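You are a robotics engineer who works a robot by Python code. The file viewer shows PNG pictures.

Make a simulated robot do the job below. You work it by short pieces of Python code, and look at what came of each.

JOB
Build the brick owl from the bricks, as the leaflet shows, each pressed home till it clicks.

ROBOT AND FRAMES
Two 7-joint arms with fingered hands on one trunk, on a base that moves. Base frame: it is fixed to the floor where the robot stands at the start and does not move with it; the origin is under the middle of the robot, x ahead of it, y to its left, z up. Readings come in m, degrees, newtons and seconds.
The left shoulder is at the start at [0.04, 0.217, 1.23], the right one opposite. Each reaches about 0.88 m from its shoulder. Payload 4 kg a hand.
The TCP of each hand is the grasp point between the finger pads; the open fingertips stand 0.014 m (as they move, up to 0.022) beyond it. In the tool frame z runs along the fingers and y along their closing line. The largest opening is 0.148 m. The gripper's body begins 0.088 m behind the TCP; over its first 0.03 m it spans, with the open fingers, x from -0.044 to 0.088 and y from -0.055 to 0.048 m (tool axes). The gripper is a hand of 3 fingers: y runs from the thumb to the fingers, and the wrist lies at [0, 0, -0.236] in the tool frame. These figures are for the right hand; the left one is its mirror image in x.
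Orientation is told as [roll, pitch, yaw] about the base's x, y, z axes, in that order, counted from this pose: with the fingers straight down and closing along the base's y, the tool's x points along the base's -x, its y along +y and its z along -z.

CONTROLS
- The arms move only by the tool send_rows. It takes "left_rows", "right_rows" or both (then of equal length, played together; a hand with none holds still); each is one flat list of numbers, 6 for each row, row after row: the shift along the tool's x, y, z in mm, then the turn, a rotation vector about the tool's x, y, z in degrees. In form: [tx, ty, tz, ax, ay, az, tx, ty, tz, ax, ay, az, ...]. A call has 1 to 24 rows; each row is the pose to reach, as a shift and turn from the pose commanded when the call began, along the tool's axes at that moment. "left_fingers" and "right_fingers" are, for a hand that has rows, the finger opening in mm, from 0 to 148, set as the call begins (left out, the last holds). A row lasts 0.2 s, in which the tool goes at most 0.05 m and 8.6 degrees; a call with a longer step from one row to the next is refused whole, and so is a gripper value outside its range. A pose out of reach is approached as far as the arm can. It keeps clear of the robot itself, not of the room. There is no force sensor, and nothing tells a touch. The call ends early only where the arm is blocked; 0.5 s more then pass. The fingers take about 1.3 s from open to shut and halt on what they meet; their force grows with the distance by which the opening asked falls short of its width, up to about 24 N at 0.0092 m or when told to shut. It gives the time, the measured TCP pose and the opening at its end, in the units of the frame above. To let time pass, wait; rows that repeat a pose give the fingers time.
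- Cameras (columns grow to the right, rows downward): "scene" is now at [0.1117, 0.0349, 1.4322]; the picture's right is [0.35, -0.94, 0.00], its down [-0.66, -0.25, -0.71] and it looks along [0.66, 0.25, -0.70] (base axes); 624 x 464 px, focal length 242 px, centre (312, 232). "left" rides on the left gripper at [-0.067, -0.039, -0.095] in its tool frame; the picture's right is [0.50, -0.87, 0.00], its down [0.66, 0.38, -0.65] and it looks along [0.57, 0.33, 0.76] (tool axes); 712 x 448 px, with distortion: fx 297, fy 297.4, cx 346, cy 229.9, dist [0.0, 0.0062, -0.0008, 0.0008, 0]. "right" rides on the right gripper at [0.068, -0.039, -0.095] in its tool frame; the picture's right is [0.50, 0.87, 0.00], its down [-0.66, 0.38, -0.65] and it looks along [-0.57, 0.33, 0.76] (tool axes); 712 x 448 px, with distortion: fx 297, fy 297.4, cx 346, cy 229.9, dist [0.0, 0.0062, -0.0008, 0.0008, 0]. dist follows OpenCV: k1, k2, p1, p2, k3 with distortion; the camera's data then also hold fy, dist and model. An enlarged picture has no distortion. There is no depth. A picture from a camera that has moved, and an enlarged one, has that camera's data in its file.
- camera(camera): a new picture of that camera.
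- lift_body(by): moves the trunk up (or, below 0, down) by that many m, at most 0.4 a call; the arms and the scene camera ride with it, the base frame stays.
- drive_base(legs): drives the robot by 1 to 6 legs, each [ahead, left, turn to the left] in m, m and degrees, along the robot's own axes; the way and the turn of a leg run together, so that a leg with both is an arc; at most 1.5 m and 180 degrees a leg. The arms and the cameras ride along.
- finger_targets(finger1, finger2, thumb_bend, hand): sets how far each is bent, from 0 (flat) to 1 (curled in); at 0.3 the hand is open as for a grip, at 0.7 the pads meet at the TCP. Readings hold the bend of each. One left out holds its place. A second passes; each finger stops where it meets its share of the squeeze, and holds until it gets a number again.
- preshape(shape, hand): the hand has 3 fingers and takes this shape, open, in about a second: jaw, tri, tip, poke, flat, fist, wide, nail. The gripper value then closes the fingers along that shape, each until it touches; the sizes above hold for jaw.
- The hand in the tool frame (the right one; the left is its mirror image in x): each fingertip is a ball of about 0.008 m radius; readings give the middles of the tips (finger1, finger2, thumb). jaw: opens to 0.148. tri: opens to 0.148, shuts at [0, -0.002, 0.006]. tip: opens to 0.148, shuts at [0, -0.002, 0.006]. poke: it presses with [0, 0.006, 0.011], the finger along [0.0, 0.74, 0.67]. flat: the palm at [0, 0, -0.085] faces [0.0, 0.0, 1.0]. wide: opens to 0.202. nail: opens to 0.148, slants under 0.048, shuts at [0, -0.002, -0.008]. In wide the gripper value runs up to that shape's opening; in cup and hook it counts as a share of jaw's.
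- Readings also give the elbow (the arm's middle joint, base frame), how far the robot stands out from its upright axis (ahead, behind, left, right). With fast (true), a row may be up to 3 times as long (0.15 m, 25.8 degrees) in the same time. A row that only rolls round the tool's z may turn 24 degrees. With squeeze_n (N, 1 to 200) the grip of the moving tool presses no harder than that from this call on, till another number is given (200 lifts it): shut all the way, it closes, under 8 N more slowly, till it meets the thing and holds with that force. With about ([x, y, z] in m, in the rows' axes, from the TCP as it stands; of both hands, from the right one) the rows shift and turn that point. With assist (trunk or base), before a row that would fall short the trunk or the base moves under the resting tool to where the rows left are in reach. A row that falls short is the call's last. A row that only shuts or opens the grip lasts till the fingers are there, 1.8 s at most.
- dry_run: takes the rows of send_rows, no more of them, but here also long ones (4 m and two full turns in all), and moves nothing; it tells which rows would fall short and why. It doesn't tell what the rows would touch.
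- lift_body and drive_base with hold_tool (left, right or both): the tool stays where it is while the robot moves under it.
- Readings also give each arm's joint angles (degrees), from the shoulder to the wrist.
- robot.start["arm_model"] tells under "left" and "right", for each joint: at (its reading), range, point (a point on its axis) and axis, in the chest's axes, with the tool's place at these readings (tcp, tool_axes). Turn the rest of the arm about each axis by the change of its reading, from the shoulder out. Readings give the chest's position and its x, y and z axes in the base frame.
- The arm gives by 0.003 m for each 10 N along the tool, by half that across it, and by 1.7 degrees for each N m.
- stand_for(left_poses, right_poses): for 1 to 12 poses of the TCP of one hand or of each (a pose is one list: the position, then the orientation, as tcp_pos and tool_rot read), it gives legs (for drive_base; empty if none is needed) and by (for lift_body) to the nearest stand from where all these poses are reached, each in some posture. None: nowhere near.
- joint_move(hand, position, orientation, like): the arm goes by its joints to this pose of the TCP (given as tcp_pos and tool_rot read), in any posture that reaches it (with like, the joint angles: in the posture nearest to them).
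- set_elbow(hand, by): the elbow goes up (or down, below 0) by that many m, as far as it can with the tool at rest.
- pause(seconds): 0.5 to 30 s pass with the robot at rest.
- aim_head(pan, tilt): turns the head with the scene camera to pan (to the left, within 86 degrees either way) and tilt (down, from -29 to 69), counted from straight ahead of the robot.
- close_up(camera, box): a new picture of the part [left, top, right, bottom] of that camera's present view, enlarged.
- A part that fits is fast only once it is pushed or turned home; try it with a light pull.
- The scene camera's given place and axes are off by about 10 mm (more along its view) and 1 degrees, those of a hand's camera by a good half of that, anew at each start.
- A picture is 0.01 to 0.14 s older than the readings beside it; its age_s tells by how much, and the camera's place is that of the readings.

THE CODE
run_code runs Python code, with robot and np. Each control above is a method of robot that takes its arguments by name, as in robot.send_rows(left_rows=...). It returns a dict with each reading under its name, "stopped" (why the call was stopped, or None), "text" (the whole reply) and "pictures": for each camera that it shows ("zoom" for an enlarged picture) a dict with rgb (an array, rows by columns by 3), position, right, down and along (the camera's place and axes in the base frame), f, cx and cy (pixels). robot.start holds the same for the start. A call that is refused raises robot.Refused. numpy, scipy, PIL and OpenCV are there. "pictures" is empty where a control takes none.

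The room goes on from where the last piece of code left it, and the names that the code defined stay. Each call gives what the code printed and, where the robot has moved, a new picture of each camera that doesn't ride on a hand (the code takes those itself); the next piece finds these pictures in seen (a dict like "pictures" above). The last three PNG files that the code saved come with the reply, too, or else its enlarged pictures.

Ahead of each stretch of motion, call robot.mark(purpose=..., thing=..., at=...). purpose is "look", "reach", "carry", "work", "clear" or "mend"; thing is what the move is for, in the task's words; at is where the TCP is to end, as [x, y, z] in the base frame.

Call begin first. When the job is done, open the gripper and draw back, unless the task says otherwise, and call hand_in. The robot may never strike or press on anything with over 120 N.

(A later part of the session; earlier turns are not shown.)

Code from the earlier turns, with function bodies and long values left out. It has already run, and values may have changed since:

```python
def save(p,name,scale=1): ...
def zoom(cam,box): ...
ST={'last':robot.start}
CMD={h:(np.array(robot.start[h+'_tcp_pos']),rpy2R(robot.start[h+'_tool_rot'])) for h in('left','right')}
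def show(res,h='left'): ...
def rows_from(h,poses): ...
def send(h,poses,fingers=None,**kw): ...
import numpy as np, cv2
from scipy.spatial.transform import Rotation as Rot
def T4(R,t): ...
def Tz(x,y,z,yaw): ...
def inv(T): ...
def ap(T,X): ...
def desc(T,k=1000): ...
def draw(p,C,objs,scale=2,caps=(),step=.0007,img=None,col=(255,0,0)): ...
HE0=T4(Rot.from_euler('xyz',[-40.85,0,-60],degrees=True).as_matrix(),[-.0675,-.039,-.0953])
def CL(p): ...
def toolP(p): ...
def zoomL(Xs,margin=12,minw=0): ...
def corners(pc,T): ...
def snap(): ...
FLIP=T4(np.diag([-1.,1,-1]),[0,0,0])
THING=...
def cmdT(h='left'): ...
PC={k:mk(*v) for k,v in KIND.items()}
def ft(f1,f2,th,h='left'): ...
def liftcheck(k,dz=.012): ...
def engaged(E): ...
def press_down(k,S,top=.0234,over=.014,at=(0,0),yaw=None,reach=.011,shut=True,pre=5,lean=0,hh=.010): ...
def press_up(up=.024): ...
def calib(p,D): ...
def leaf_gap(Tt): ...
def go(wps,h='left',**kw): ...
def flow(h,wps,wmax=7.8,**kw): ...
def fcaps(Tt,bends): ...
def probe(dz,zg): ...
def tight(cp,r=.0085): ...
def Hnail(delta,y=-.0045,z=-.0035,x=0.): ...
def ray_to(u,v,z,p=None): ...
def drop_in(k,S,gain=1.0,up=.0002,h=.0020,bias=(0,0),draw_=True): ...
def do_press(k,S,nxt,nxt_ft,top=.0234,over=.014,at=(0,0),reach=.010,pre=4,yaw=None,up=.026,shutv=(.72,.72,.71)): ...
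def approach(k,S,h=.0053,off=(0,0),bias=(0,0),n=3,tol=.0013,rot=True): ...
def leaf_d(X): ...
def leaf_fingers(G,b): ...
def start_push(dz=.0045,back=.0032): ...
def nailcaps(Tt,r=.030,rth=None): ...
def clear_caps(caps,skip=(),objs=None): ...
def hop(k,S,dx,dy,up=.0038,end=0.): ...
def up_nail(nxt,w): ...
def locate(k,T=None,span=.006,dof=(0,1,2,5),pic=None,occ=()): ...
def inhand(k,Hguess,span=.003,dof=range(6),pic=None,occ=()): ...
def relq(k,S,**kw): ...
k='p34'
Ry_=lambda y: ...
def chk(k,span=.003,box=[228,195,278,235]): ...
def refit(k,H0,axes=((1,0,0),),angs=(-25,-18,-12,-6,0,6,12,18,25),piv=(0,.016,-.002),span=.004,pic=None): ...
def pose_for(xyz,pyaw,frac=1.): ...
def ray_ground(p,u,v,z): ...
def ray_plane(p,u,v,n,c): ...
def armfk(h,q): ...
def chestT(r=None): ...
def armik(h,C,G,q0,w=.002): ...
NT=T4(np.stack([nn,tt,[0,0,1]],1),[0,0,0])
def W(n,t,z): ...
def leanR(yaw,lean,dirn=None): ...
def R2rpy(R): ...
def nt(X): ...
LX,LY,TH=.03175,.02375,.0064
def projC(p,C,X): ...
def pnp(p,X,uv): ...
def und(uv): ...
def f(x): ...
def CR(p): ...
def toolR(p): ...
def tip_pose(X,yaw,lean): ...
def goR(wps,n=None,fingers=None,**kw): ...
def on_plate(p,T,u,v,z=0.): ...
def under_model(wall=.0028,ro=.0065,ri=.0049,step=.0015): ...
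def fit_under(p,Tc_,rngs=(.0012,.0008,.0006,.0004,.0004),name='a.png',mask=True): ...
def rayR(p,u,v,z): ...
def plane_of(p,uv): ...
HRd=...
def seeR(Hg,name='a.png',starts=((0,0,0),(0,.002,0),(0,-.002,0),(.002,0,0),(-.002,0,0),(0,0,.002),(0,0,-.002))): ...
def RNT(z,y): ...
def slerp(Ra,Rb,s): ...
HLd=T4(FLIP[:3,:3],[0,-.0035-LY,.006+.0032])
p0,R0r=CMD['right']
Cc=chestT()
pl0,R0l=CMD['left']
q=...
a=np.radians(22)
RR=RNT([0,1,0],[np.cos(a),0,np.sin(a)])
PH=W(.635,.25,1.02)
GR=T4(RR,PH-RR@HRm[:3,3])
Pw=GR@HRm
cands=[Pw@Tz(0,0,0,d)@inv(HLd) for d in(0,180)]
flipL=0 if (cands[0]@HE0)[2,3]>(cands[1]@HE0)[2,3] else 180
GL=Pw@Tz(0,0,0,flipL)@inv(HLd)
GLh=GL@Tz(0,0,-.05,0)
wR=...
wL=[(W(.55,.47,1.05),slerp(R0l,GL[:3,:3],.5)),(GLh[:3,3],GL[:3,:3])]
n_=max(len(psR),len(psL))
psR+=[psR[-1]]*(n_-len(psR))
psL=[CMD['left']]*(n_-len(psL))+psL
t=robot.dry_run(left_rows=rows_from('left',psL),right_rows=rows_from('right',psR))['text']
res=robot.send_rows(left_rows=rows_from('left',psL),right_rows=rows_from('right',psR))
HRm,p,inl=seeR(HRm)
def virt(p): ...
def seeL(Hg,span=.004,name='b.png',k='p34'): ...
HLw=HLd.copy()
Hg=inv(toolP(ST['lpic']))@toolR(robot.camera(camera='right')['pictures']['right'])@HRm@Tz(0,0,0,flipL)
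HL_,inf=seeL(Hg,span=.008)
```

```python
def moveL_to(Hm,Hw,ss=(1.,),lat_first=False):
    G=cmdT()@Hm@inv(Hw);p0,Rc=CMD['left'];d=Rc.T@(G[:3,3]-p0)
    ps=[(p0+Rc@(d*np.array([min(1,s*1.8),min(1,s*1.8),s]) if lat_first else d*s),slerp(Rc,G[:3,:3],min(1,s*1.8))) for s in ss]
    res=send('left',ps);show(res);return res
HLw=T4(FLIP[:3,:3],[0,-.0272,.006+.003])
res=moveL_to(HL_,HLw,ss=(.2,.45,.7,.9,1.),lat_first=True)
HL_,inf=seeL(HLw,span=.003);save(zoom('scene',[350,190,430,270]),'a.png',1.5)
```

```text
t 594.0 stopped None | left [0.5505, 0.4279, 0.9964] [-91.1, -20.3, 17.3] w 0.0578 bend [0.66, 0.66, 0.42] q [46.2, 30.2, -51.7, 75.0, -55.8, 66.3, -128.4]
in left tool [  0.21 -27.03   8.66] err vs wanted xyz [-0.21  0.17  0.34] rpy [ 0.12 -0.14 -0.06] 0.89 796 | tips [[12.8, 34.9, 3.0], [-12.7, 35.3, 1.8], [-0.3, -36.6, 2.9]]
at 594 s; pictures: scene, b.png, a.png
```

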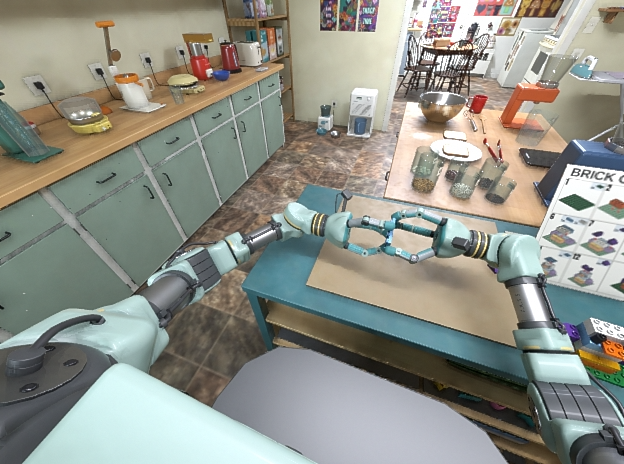

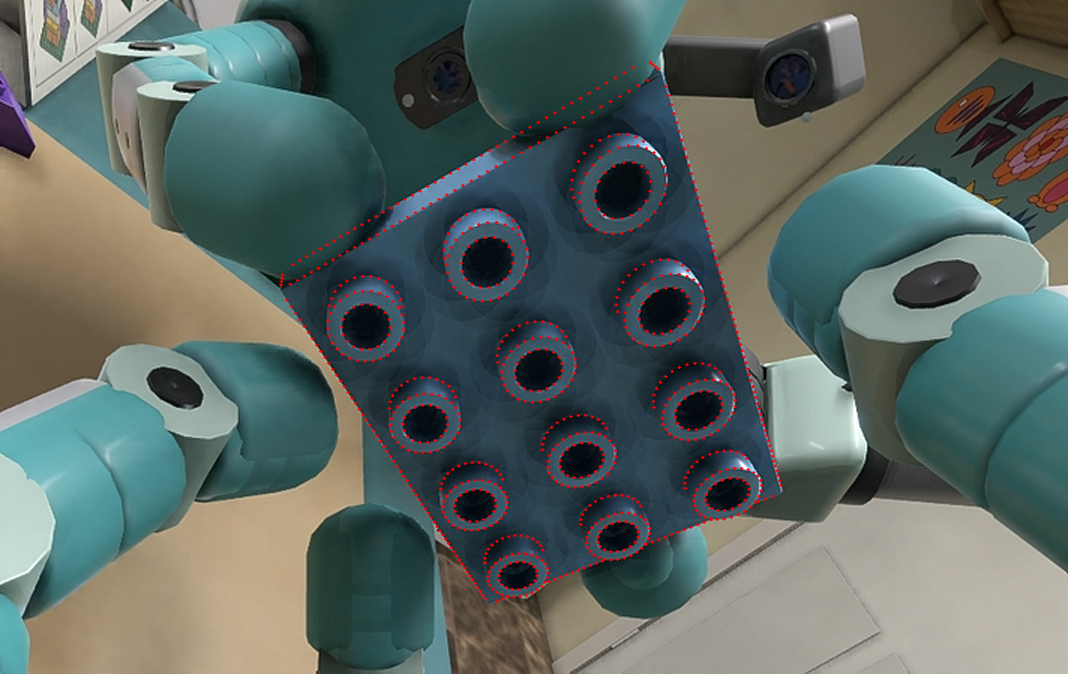

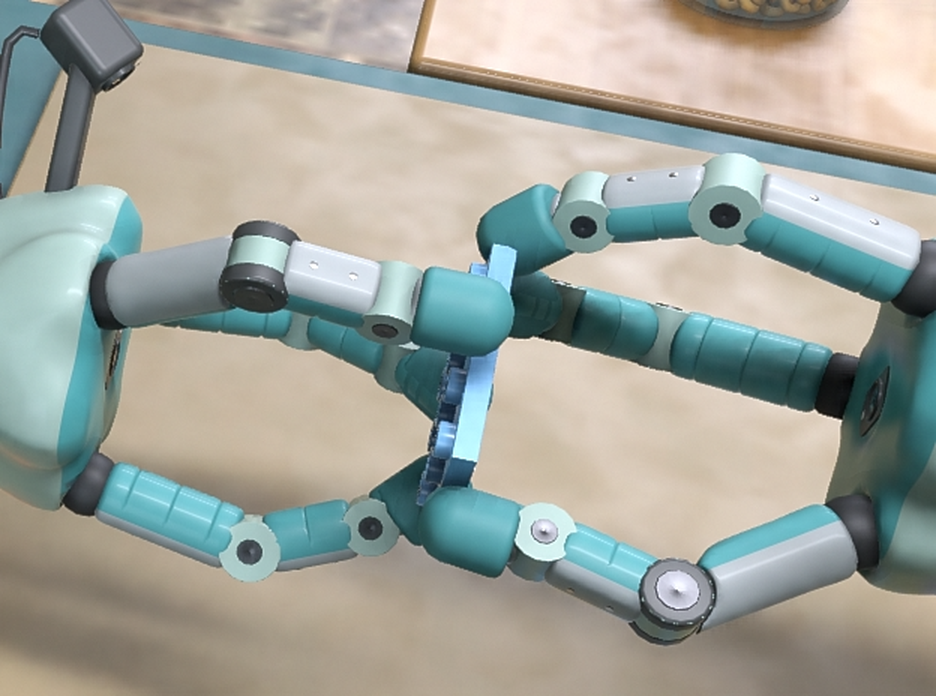

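```python
HLw=T4(FLIP[:3,:3],[0,-.0230,.0088])
res=moveL_to(HL_,HLw,ss=(.6,1.))
ft(None,None,.478)
HL_,inf=seeL(HLw,span=.003);HRm,p,inl=seeR(HRm)
```

```text
t 594.7 stopped None | left [0.5478, 0.4288, 0.9976] [-90.9, -20.4, 17.7] w 0.0578 bend [0.66, 0.66, 0.42] q [46.0, 30.8, -51.6, 76.6, -56.0, 64.8, -127.2]
t 595.9 bend [0.66, 0.66, 0.46] tips [[-13.9, 9.1, 5.6], [14.0, 9.4, 5.1], [0.1, -49.4, 5.0]] w 0.0455 
in left tool [  0.27 -20.73   8.3 ] err vs wanted xyz [-0.27  2.27  0.5 ] rpy [-4.44 -0.81  0.89] 0.92 737 | tips [[14.7, 29.3, 4.8], [-13.2, 30.0, 5.7], [-0.2, -28.8, 1.1]]
plate in right tool xyz [ -3.11 -21.13   2.6 ] rpy [-3.59 -2.64 92.42] 0.82 522 | tips in piece [[37.2, -15.0, 0.3], [37.4, 14.6, 3.2], [-38.4, -1.7, 5.6]]
at 596 s; pictures: scene, b.png, a.png
```

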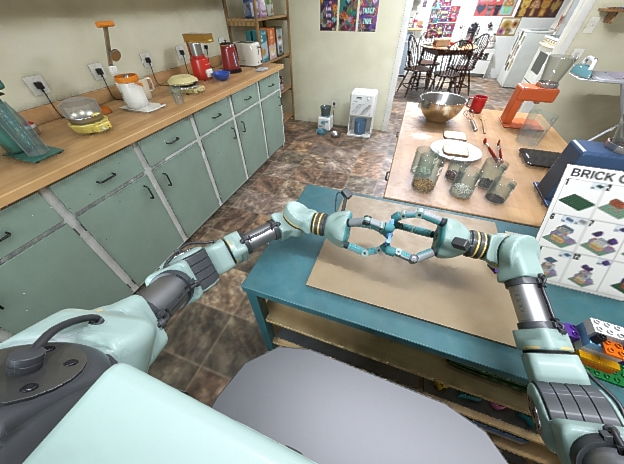

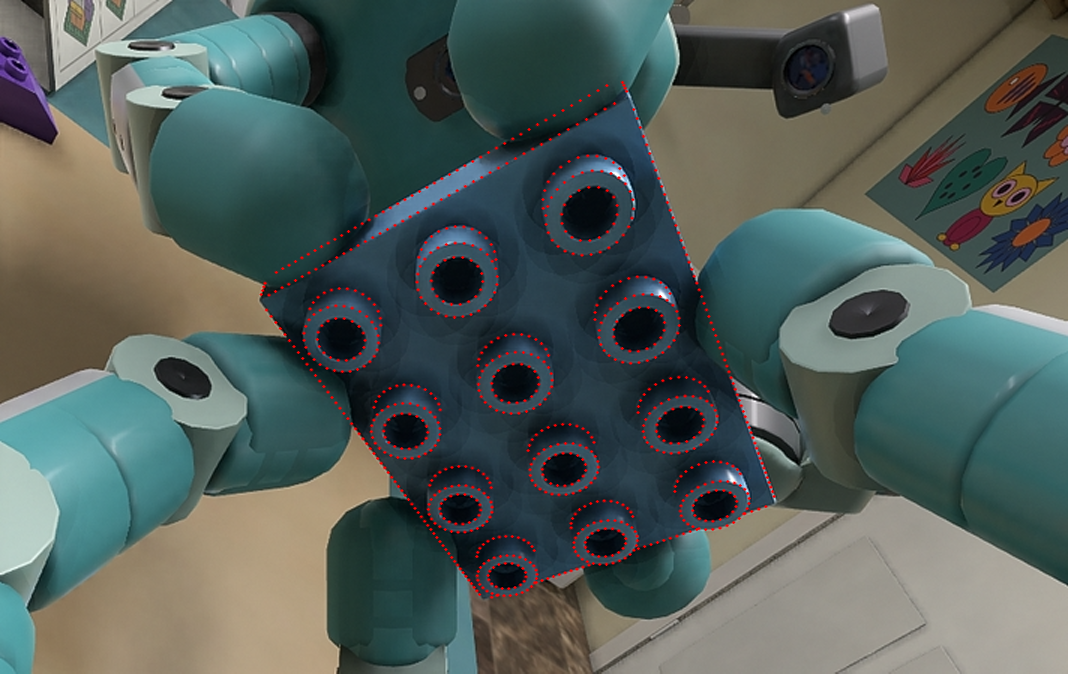

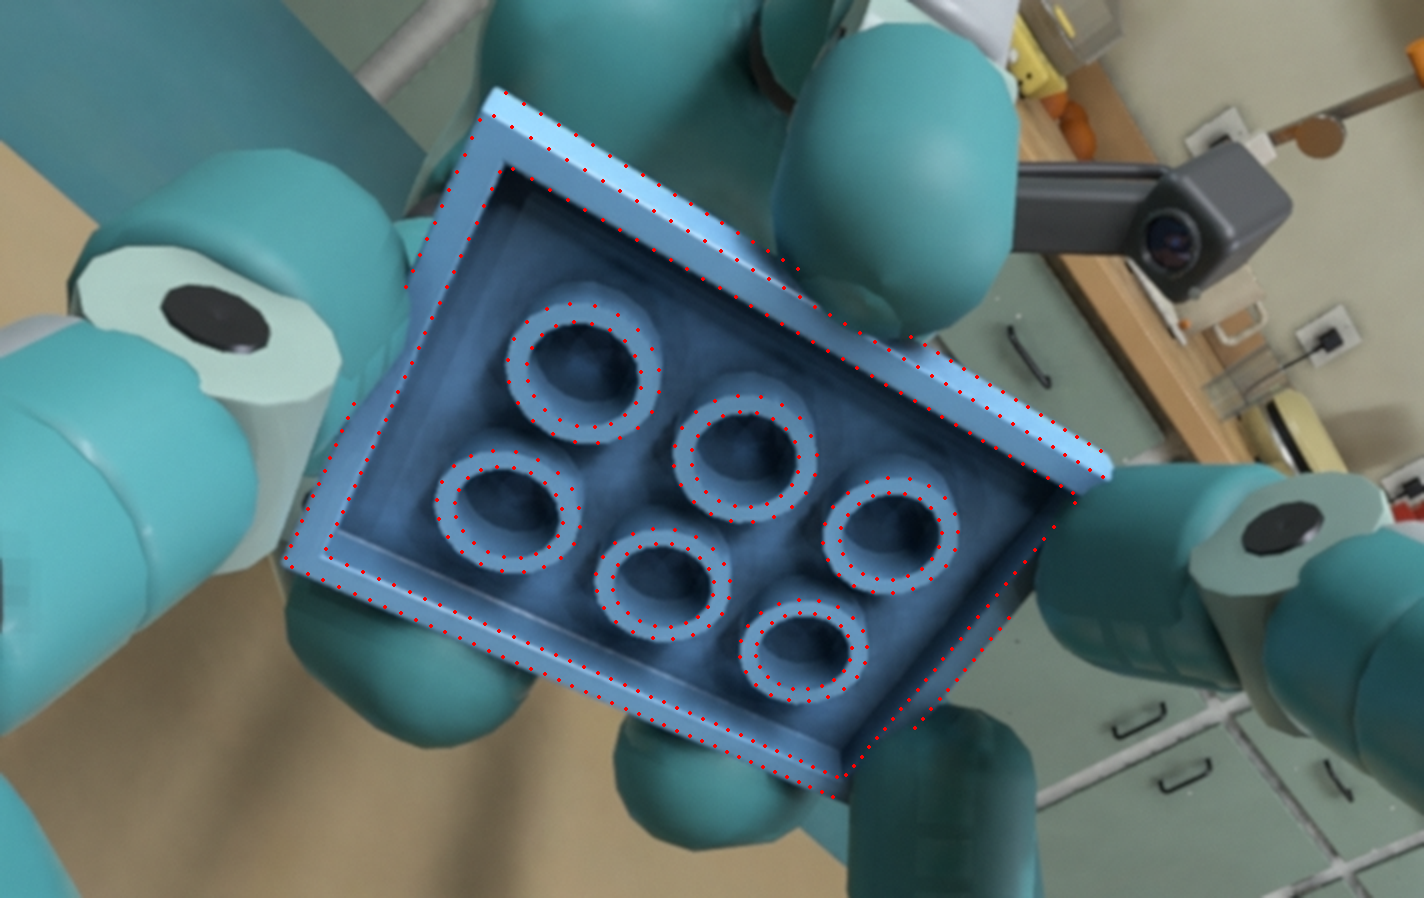

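```python
p0,Rc=CMD['right']
robot.mark(purpose='clear',thing=THING[k],at=[float(x) for x in p0+Rc@np.array([0,.008,-.06])])
ps=[(p0+Rc@np.array([0,y_,z_]),Rc) for y_,z_ in((.002,0),(.005,0),(.008,0),(.008,-.002),(.008,-.012),(.008,-.032),(.008,-.052),(.008,-.06))]
res=send('right',ps,fingers=148,squeeze_n=200);show(res,'right');print(res['left_fingertips'])
HL_,inf=seeL(HL_,span=.003)
```

```text
t 598.0 stopped None | right [0.5853, 0.3583, 1.0341] [89.5, 68.0, 15.4] w 0.1476 bend [0.3, 0.3, 0.3] q [42.3, 20.6, -20.8, 70.6, 145.5, -95.0, 22.7]
[[-0.0134, 0.008, 0.0058], [0.0133, 0.0081, 0.0062], [-0.0006, -0.0521, 0.0073]]
in left tool [  0.24 -21.04  12.37] err vs wanted xyz [-0.24  1.96 -3.57] rpy [-9.24  2.35 -0.19] 0.94 762 | tips [[13.3, 27.6, 11.7], [-13.4, 27.8, 10.2], [0.7, -31.5, 0.1]]
at 598 s; pictures: scene, b.png
```

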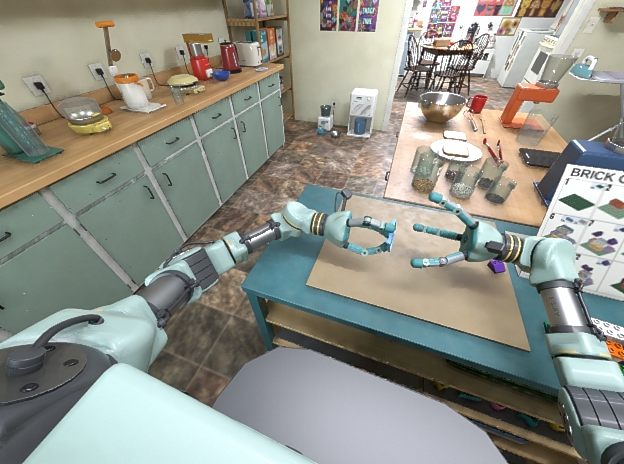

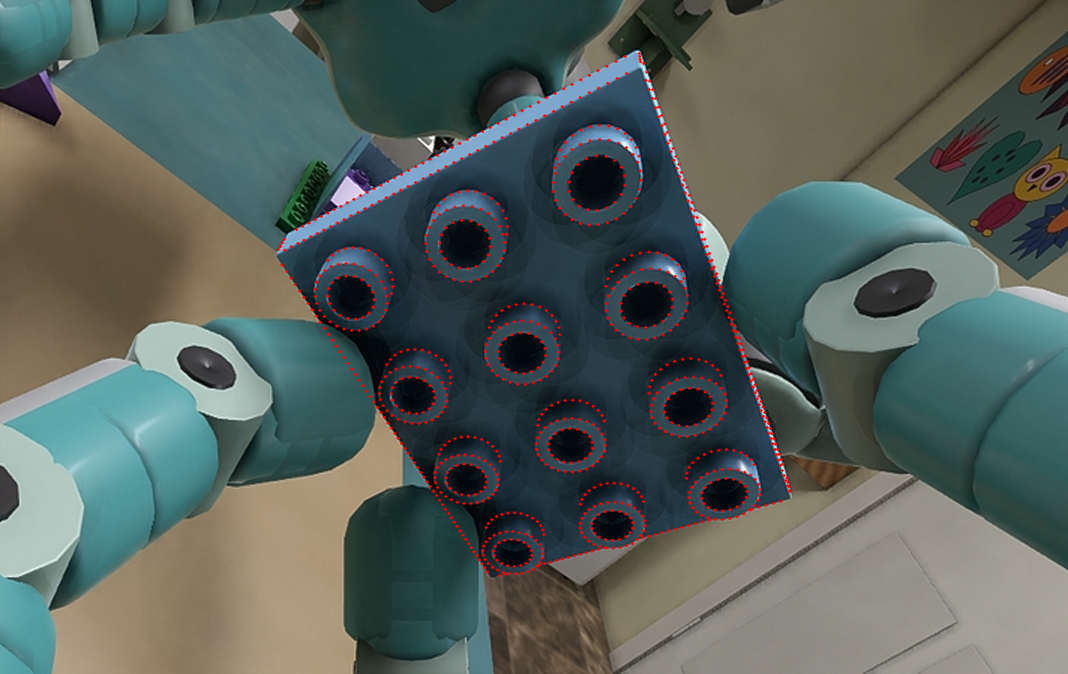

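```python
HL_,inf=seeL(HL_,span=.002)
pr=robot.camera(camera='right')['pictures']['right'];Hg=inv(toolR(pr))@toolP(ST['lpic'])@HL_@Tz(0,0,0,-flipL);print(desc(Hg))
HRm,p,inl=seeR(Hg,starts=[(x,y,z) for x in(0,-.002,.002) for y in(0,-.002,.002) for z in(0,-.003,.003)])
```

```text
in left tool [  0.23 -21.03  12.37] err vs wanted xyz [-0.23  1.97 -3.57] rpy [-9.22  2.35 -0.19] 0.95 762 | tips [[13.3, 27.6, 11.7], [-13.4, 27.8, 10.2], [0.7, -31.5, 0.1]]
xyz [ -3.51 -30.73  61.53] rpy [-9.26  0.65 91.34]
plate in right tool xyz [ -4.08 -29.54  57.48] rpy [-7.64  1.22 91.08] 0.93 543 | tips in piece [[70.4, -68.6, -59.6], [72.9, 71.7, -41.0], [-51.1, 4.2, -51.9]]
at 598 s; pictures: b.png, a.png
```

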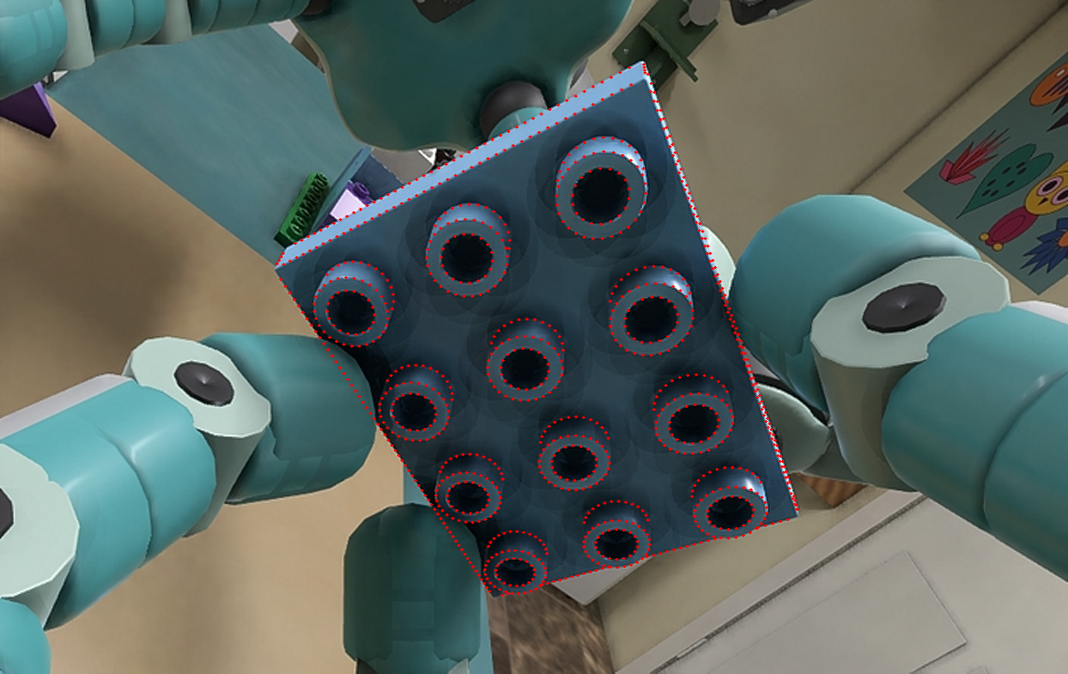

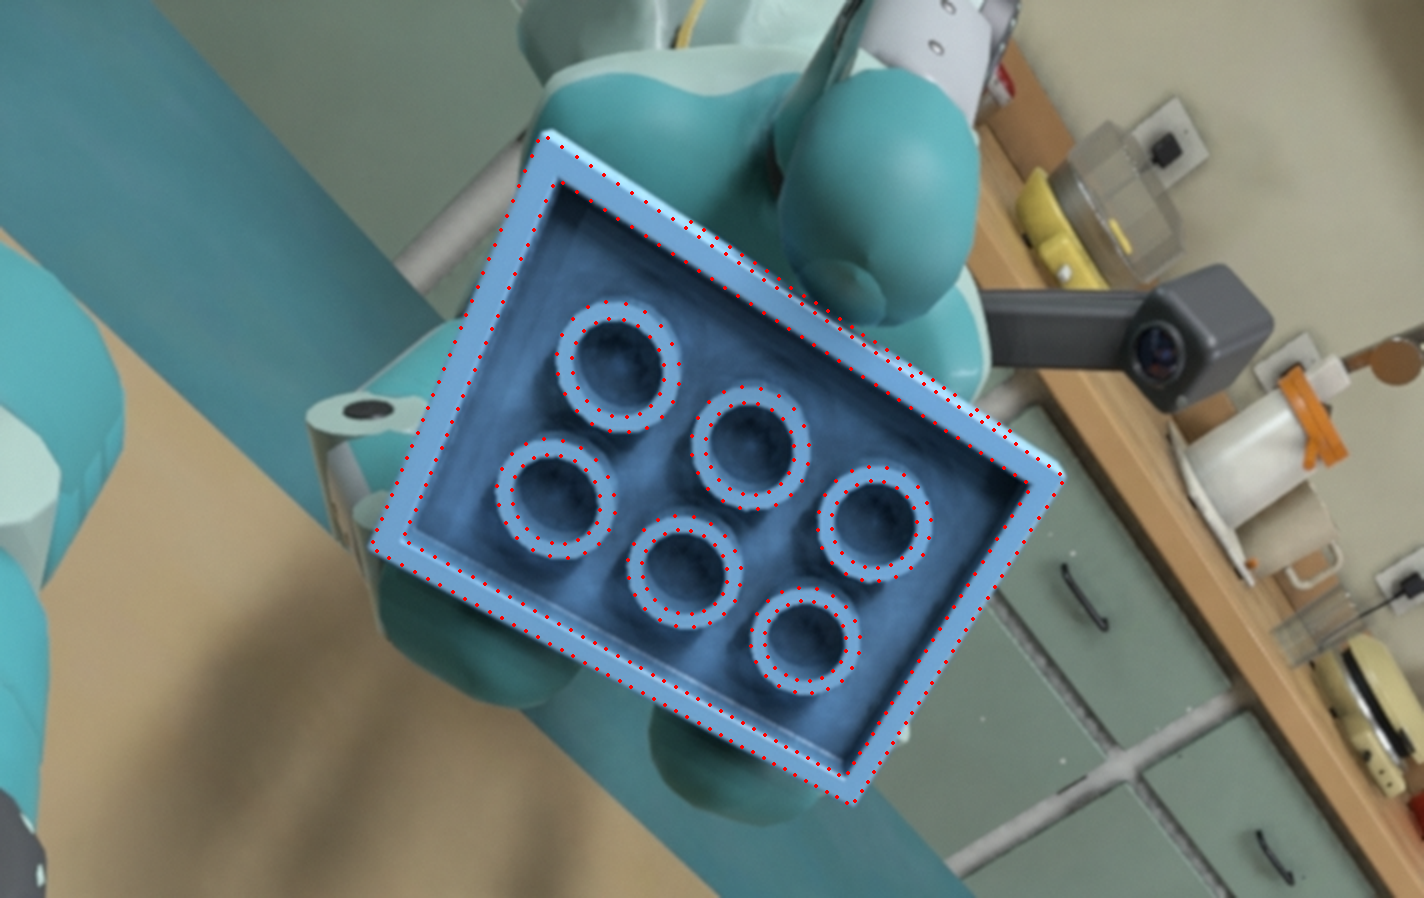

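```python
def moveR_to(Hm,Hw,ss=(1.,),lat_first=False):
    p0,Rc=CMD['right'];G=T4(Rc,p0)@Hm@inv(Hw);d=Rc.T@(G[:3,3]-p0)
    ps=[(p0+Rc@(d*np.array([min(1,s*1.8),min(1,s*1.8),s]) if lat_first else d*s),slerp(Rc,G[:3,:3],min(1,s*1.8))) for s in ss]
    res=send('right',ps);show(res,'right');return res
robot.mark(purpose='mend',thing=THING[k],at=[float(x) for x in (toolR(pr)@HRm)[:3,3]])
ft(.665,.665,.30,h='right')
HRw=T4(HRd[:3,:3],[0,-.0362,.0004])
res=moveR_to(HRm,HRw,ss=(.15,.35,.58,.8,.94,1.),lat_first=True);print(res['right_fingertips'])
HRm,p,inl=seeR(HRw);HL_,inf=seeL(HL_,span=.002)
```

```text
t 599.4 bend [0.62, 0.62, 0.32] tips [[19.3, 11.2, 8.1], [-17.9, 9.9, 7.9], [-0.8, -83.4, 5.0]] w 0.0811 
t 601.1 stopped None | right [0.5773, 0.416, 1.0323] [72.4, 67.8, -4.3] w 0.08 bend [0.66, 0.66, 0.3] q [42.7, 17.0, -23.6, 77.9, 129.7, -85.0, 29.0]
[[0.0133, 0.007, 0.0061], [-0.0129, 0.0085, 0.0064], [-0.0001, -0.0868, 0.0055]]
plate in right tool xyz [  1.31 -35.92   1.56] rpy [-2.72  2.44 89.51] 0.87 554 | tips in piece [[42.8, -11.9, 5.8], [44.1, 14.2, 7.4], [-51.0, 0.9, 1.8]]
in left tool [  0.31 -21.96  11.83] err vs wanted xyz [-0.31  1.04 -3.03] rpy [-10.79   5.19  -1.29] 0.94 774 | tips [[12.0, 27.4, 11.3], [-15.8, 27.7, 9.2], [0.1, -28.9, 0.7]]
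at 601 s; pictures: scene, a.png, b.png
```

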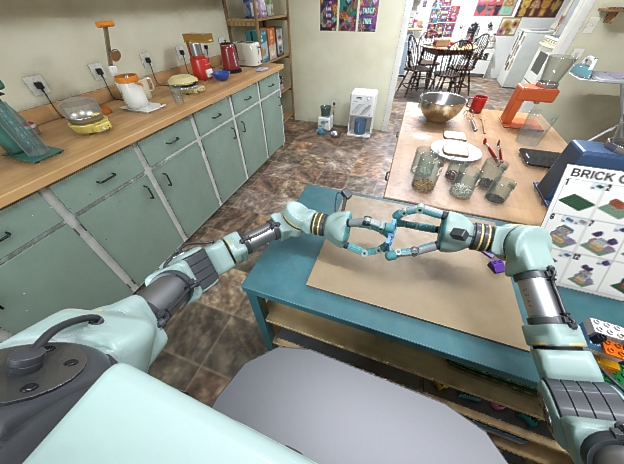

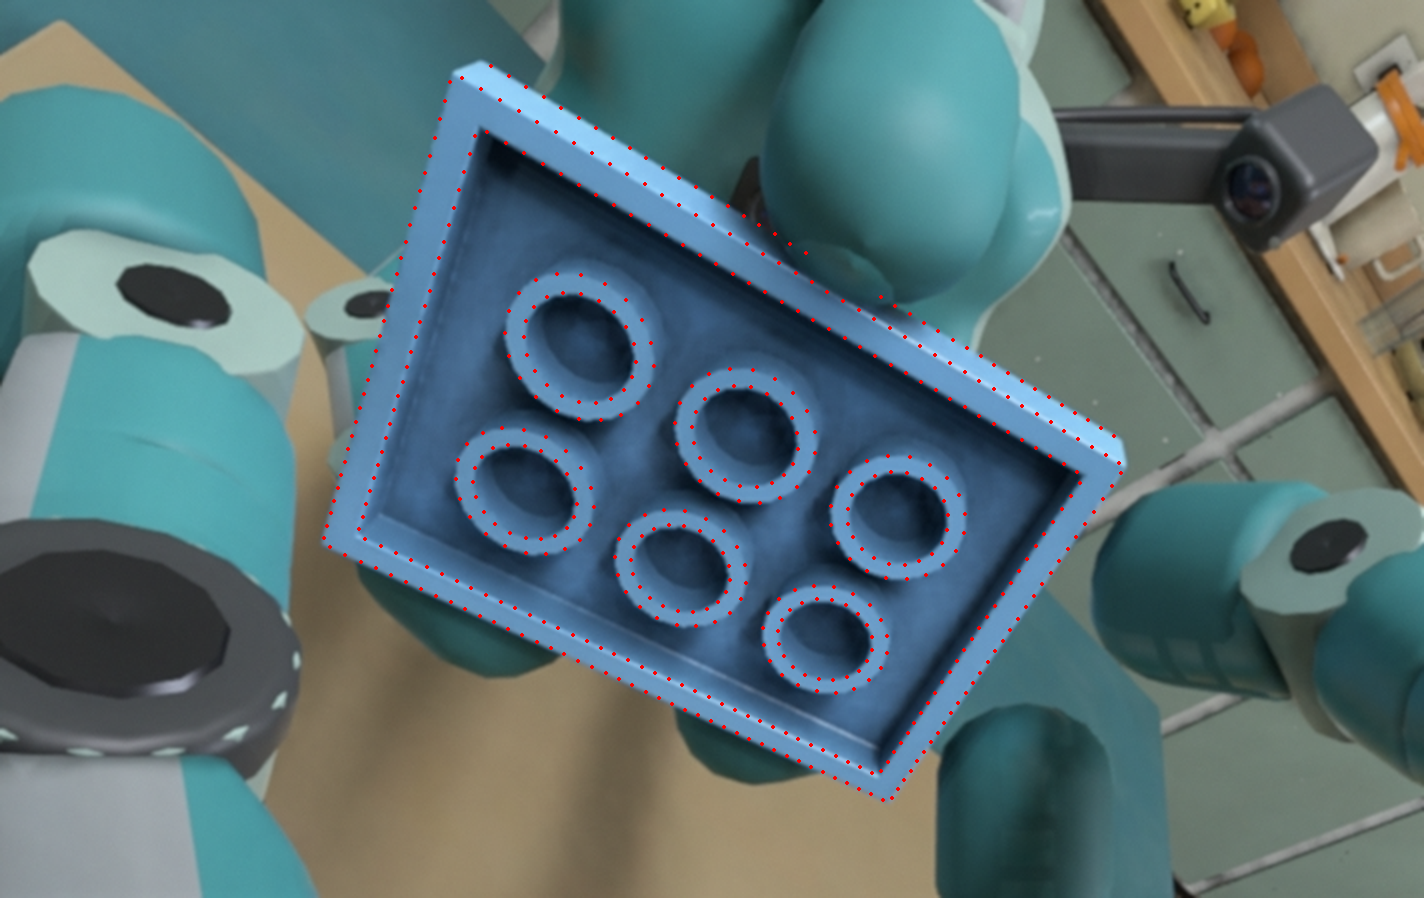

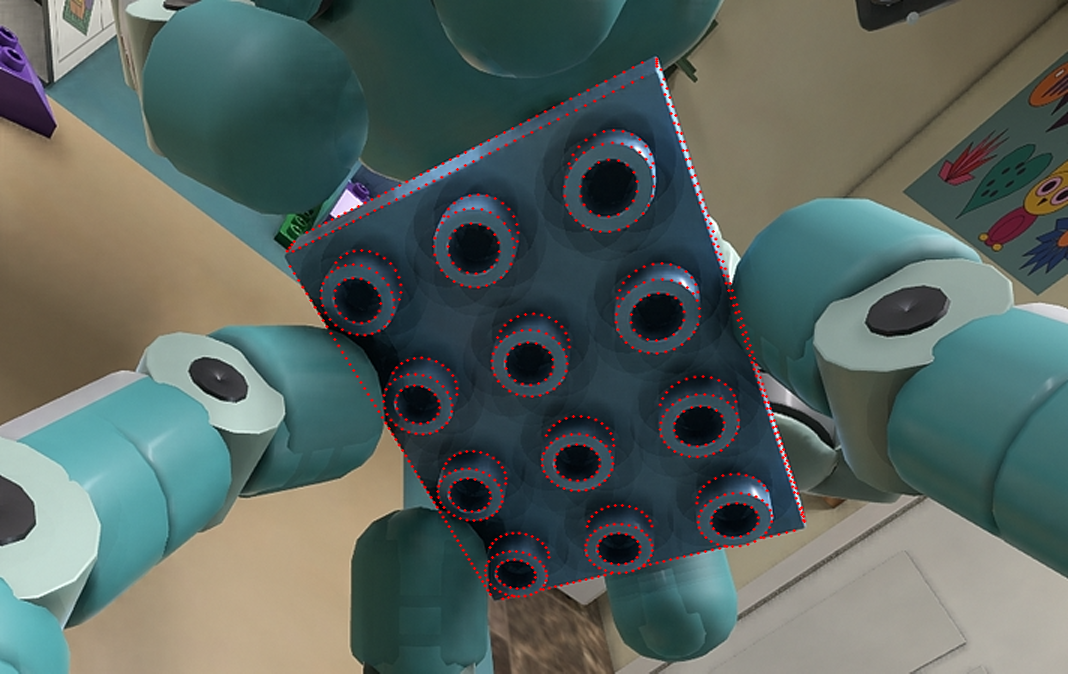

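```python
HRw=T4(HRd[:3,:3],[0,-.0322,.0006])
res=moveR_to(HRm,HRw,ss=(.6,1.))
ft(None,None,.392,h='right')
HRm,p,inl=seeR(T4(np.eye(3),[0,.002,0])@HRw);HL_,inf=seeL(HL_,span=.004)
```

```text
t 601.9 stopped None | right [0.575, 0.4137, 1.0332] [69.0, 66.6, -11.0] w 0.08 bend [0.66, 0.66, 0.3] q [40.8, 18.2, -23.7, 83.6, 124.0, -80.5, 31.8]
t 603.3 bend [0.66, 0.66, 0.41] tips [[13.3, 7.0, 6.1], [-12.5, 9.1, 5.6], [0.0, -67.9, 6.3]] w 0.0628 
plate in right tool xyz [  0.52 -29.05   0.84] rpy [-0.43 -2.09 89.98] 0.85 533 | tips in piece [[36.2, -12.8, 3.8], [38.3, 13.0, 3.5], [-38.6, 0.4, 6.9]]
in left tool [ -2.88 -22.23  12.12] err vs wanted xyz [ 2.88  0.77 -3.32] rpy [-11.06   3.15  -0.78] 0.9 766 | tips [[9.2, 27.4, 10.1], [-18.6, 27.9, 10.0], [-3.1, -28.7, 0.7]]
at 603 s; pictures: scene, a.png, b.png
```

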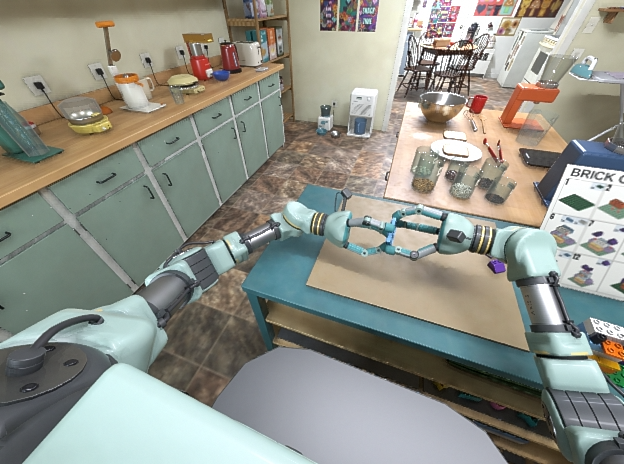

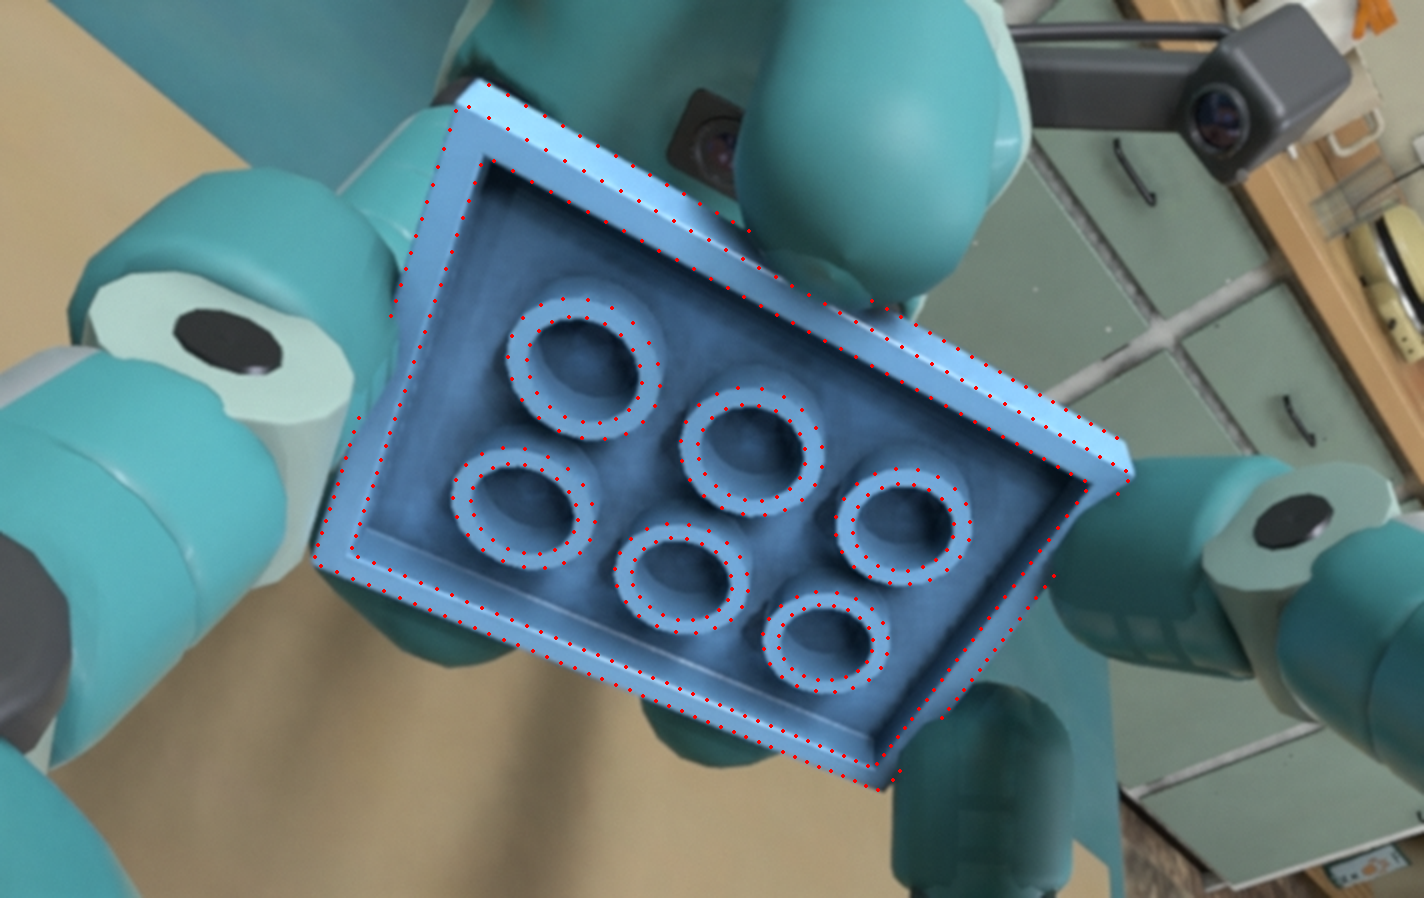

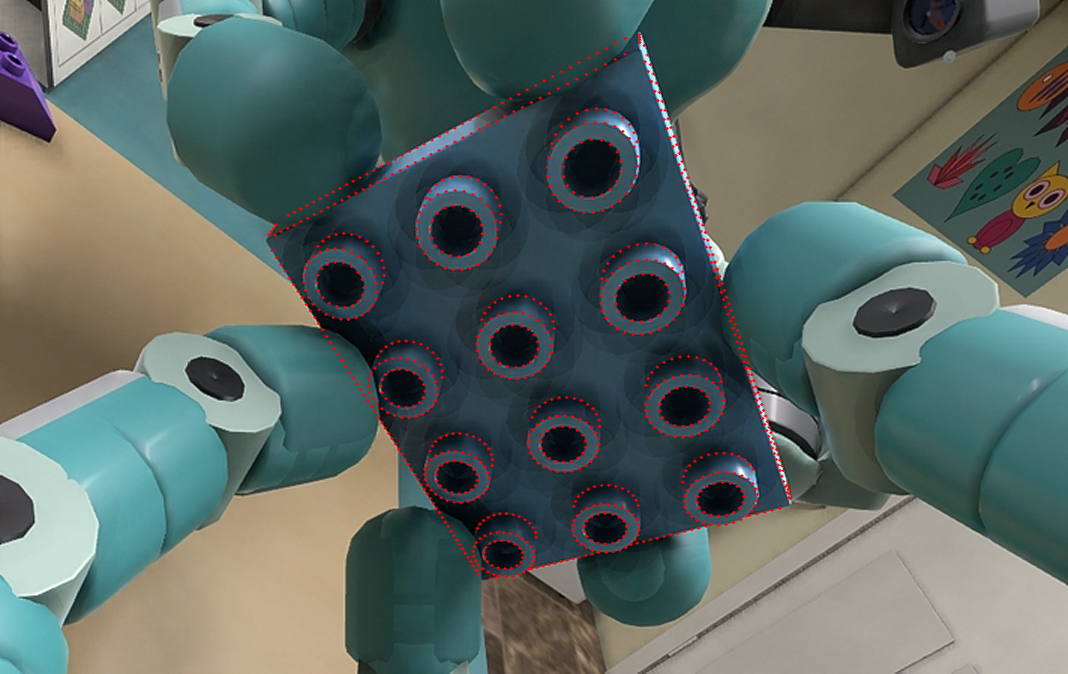

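```python
ft(None,None,.39)
HL_,inf=seeL(HL_,span=.003)
RX=lambda a: T4(Rot.from_euler('x',a,degrees=True).as_matrix(),[0,0,0])
HLw=T4(FLIP[:3,:3],[0,-.0278,.0056])@RX(2.6)
G=cmdT()@HL_@inv(HLw);p0,Rc=CMD['left'];Pc=cmdT()@HL_
G0=inv(Pc)@cmdT();G1=inv(Pc)@G;d=G1[:3,3]-G0[:3,3];print(np.round(d*1e3,1))
ps=[]
for sl,sz in((.6,0),(1,.15),(1,.5),(1,.85),(1,1)):
    Gi=Pc@T4(slerp(G0[:3,:3],G1[:3,:3],min(1,sz+.1)),G0[:3,3]+d*[sl,sl,sz]);ps.append((Gi[:3,3],Gi[:3,:3]))
    print(np.round(ap(inv(Pc)@Gi,np.array([[-.0127,.008,.006],[.0127,.008,.006],[0,-.0655,.006]]))*1e3,1).tolist())
res=send('left',ps);show(res)
HL_,inf=seeL(HLw,span=.003);HRm,p,inl=seeR(HRm)
```

```text
t 604.8 bend [0.66, 0.66, 0.41] tips [[-12.4, 7.3, 6.5], [13.3, 7.1, 5.1], [0.0, -65.9, 5.8]] w 0.0607 
in left tool [ -0.73 -22.35  10.43] err vs wanted xyz [ 0.73  0.65 -1.63] rpy [-11.78   6.45  -0.02] 0.9 823 | tips [[11.1, 28.0, 11.2], [-14.6, 28.1, 9.7], [-1.2, -43.6, -4.5]]
[  1.9   8.2 -10.3]
[[12.5, 33.4, 11.5], [-12.8, 33.9, 8.9], [-0.2, -38.6, -3.0]]
[[13.2, 36.6, 9.4], [-12.1, 37.0, 7.2], [0.4, -36.0, -2.2]]
[[13.0, 36.3, 4.5], [-12.4, 36.4, 3.4], [0.1, -37.0, -0.1]]
[[12.7, 35.8, -0.3], [-12.7, 35.8, -0.5], [-0.0, -37.6, 2.0]]
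[[12.7, 35.7, -2.0], [-12.7, 35.7, -2.0], [0.0, -37.7, 1.3]]
t 606.3 stopped None | left [0.5547, 0.4177, 0.9934] [-103.1, -20.4, 10.8] w 0.0594 bend [0.66, 0.66, 0.41] q [50.5, 19.3, -53.6, 49.9, -55.2, 95.4, -152.2]
in left tool [  0.24 -26.15   5.06] err vs wanted xyz [-0.24  1.67  0.46] rpy [-2.27 -0.33 -0.91] 0.88 810 | tips [[12.1, 33.6, -1.7], [-13.3, 34.0, -0.8], [1.1, -38.6, -0.7]]
plate in right tool xyz [  0.33 -31.69   2.33] rpy [-3.52  0.59 90.47] 0.85 530 | tips in piece [[38.0, -13.2, 2.7], [37.9, 13.7, 4.6], [-38.7, 0.2, 4.5]]
at 606 s; pictures: scene, b.png, a.png
```

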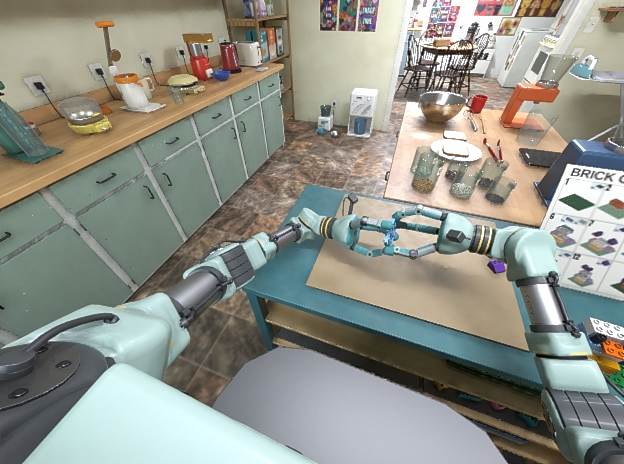

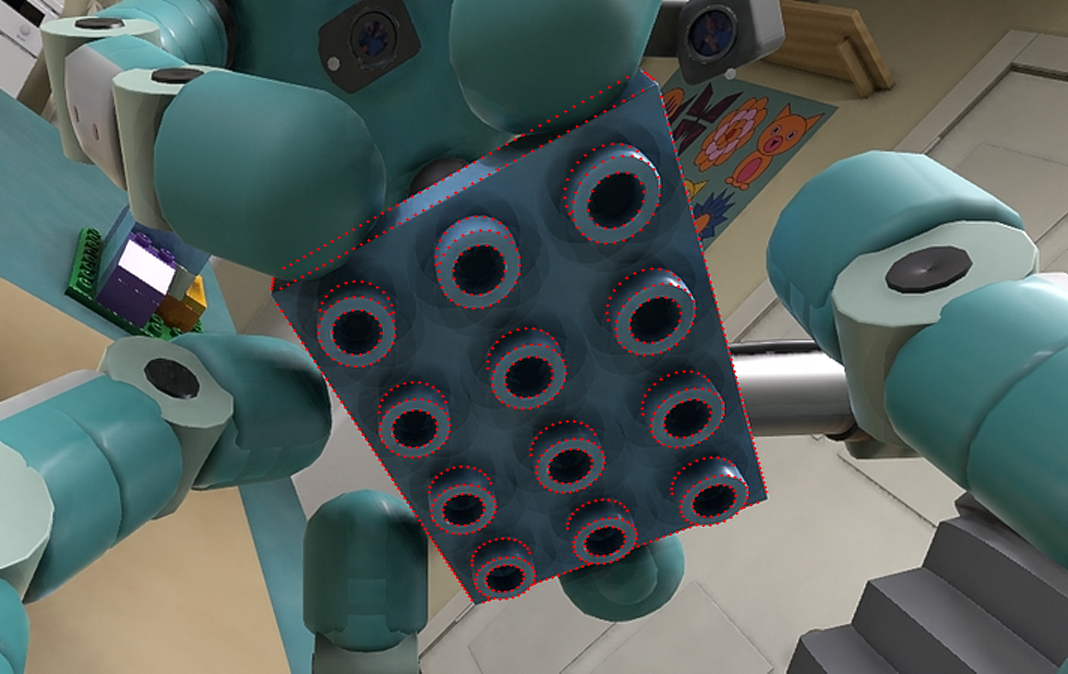

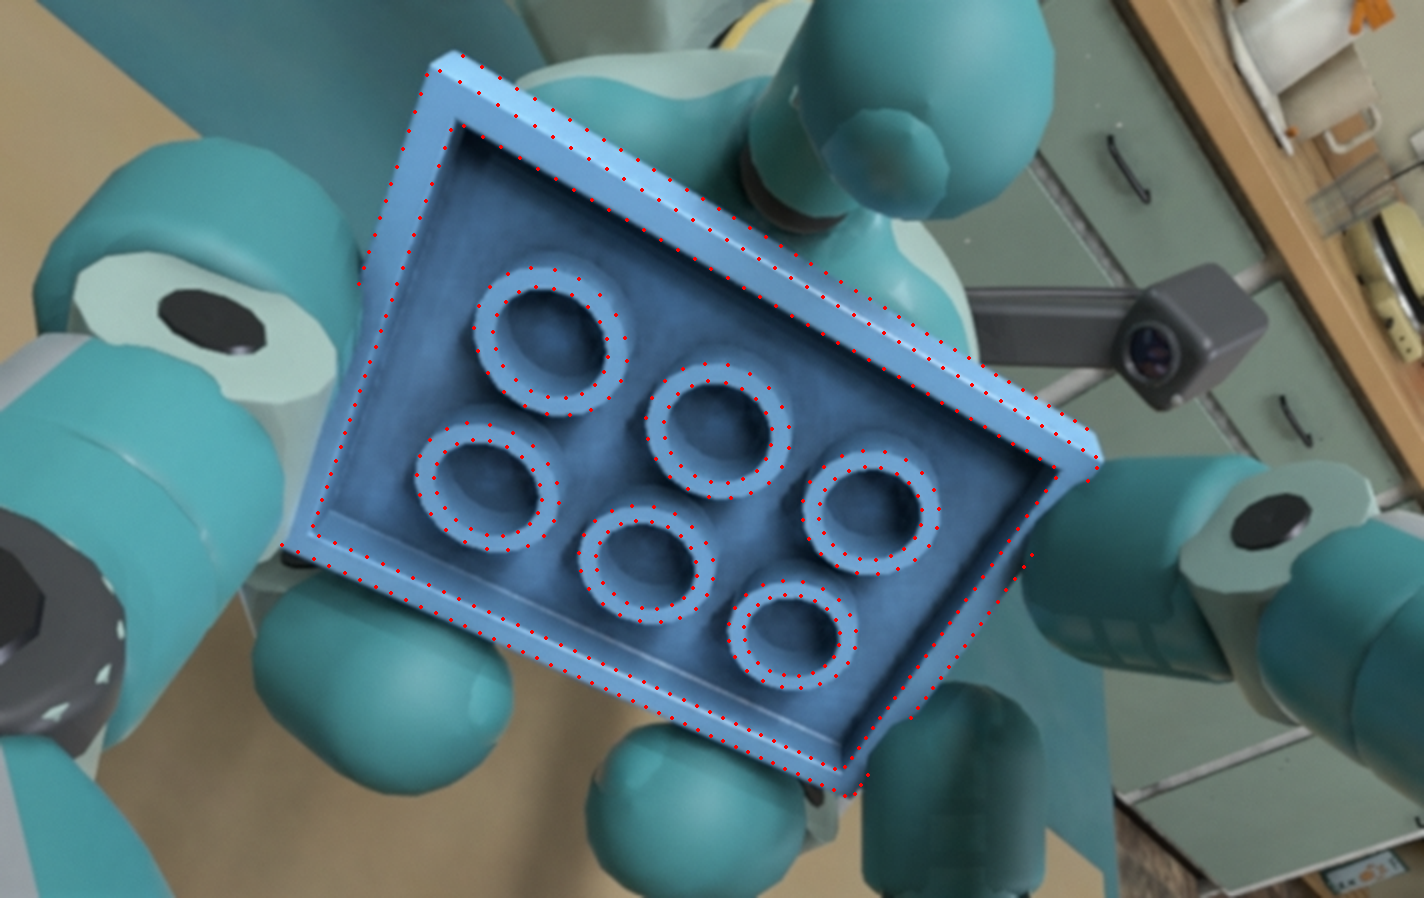

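```python
print('left wrist z',(cmdT()@np.array([0,0,-.236,1]))[2],nt(ST['last']['left_elbow']))
HLw=HL_.copy();HLw[:3,3]=[0,-.0238,.0052]
res=moveL_to(HL_,HLw,ss=(1.,))
ft(None,None,.47)
HL_,inf=seeL(T4(np.eye(3),[0,.001,0])@HLw,span=.003);HRm,p,inl=seeR(HRm)
```

```text
left wrist z 0.9445822374387819 [0.422 0.561 1.015]
t 607.7 stopped None | left [0.5528, 0.4184, 0.9952] [-103.2, -20.3, 10.6] w 0.0594 bend [0.66, 0.66, 0.41] q [50.2, 19.8, -53.4, 51.2, -55.0, 94.6, -151.3]
t 608.9 bend [0.66, 0.66, 0.47] tips [[-13.7, 9.5, 6.4], [14.1, 9.3, 4.9], [0.4, -49.9, 5.3]] w 0.0457 
in left tool [ -0.51 -20.76   4.58] err vs wanted xyz [0.46 3.05 0.6 ] rpy [-0.37  0.61  0.32] 0.9 754 | tips [[12.9, 30.4, -1.7], [-14.9, 29.9, -0.4], [-0.6, -29.1, -0.7]]
plate in right tool xyz [ -0.9  -31.78   2.51] rpy [-3.54  1.14 90.8 ] 0.86 503 | tips in piece [[37.8, -13.3, 2.8], [38.0, 12.2, 4.7], [-38.6, -0.8, 3.9]]
at 609 s; pictures: scene, b.png, a.png
```

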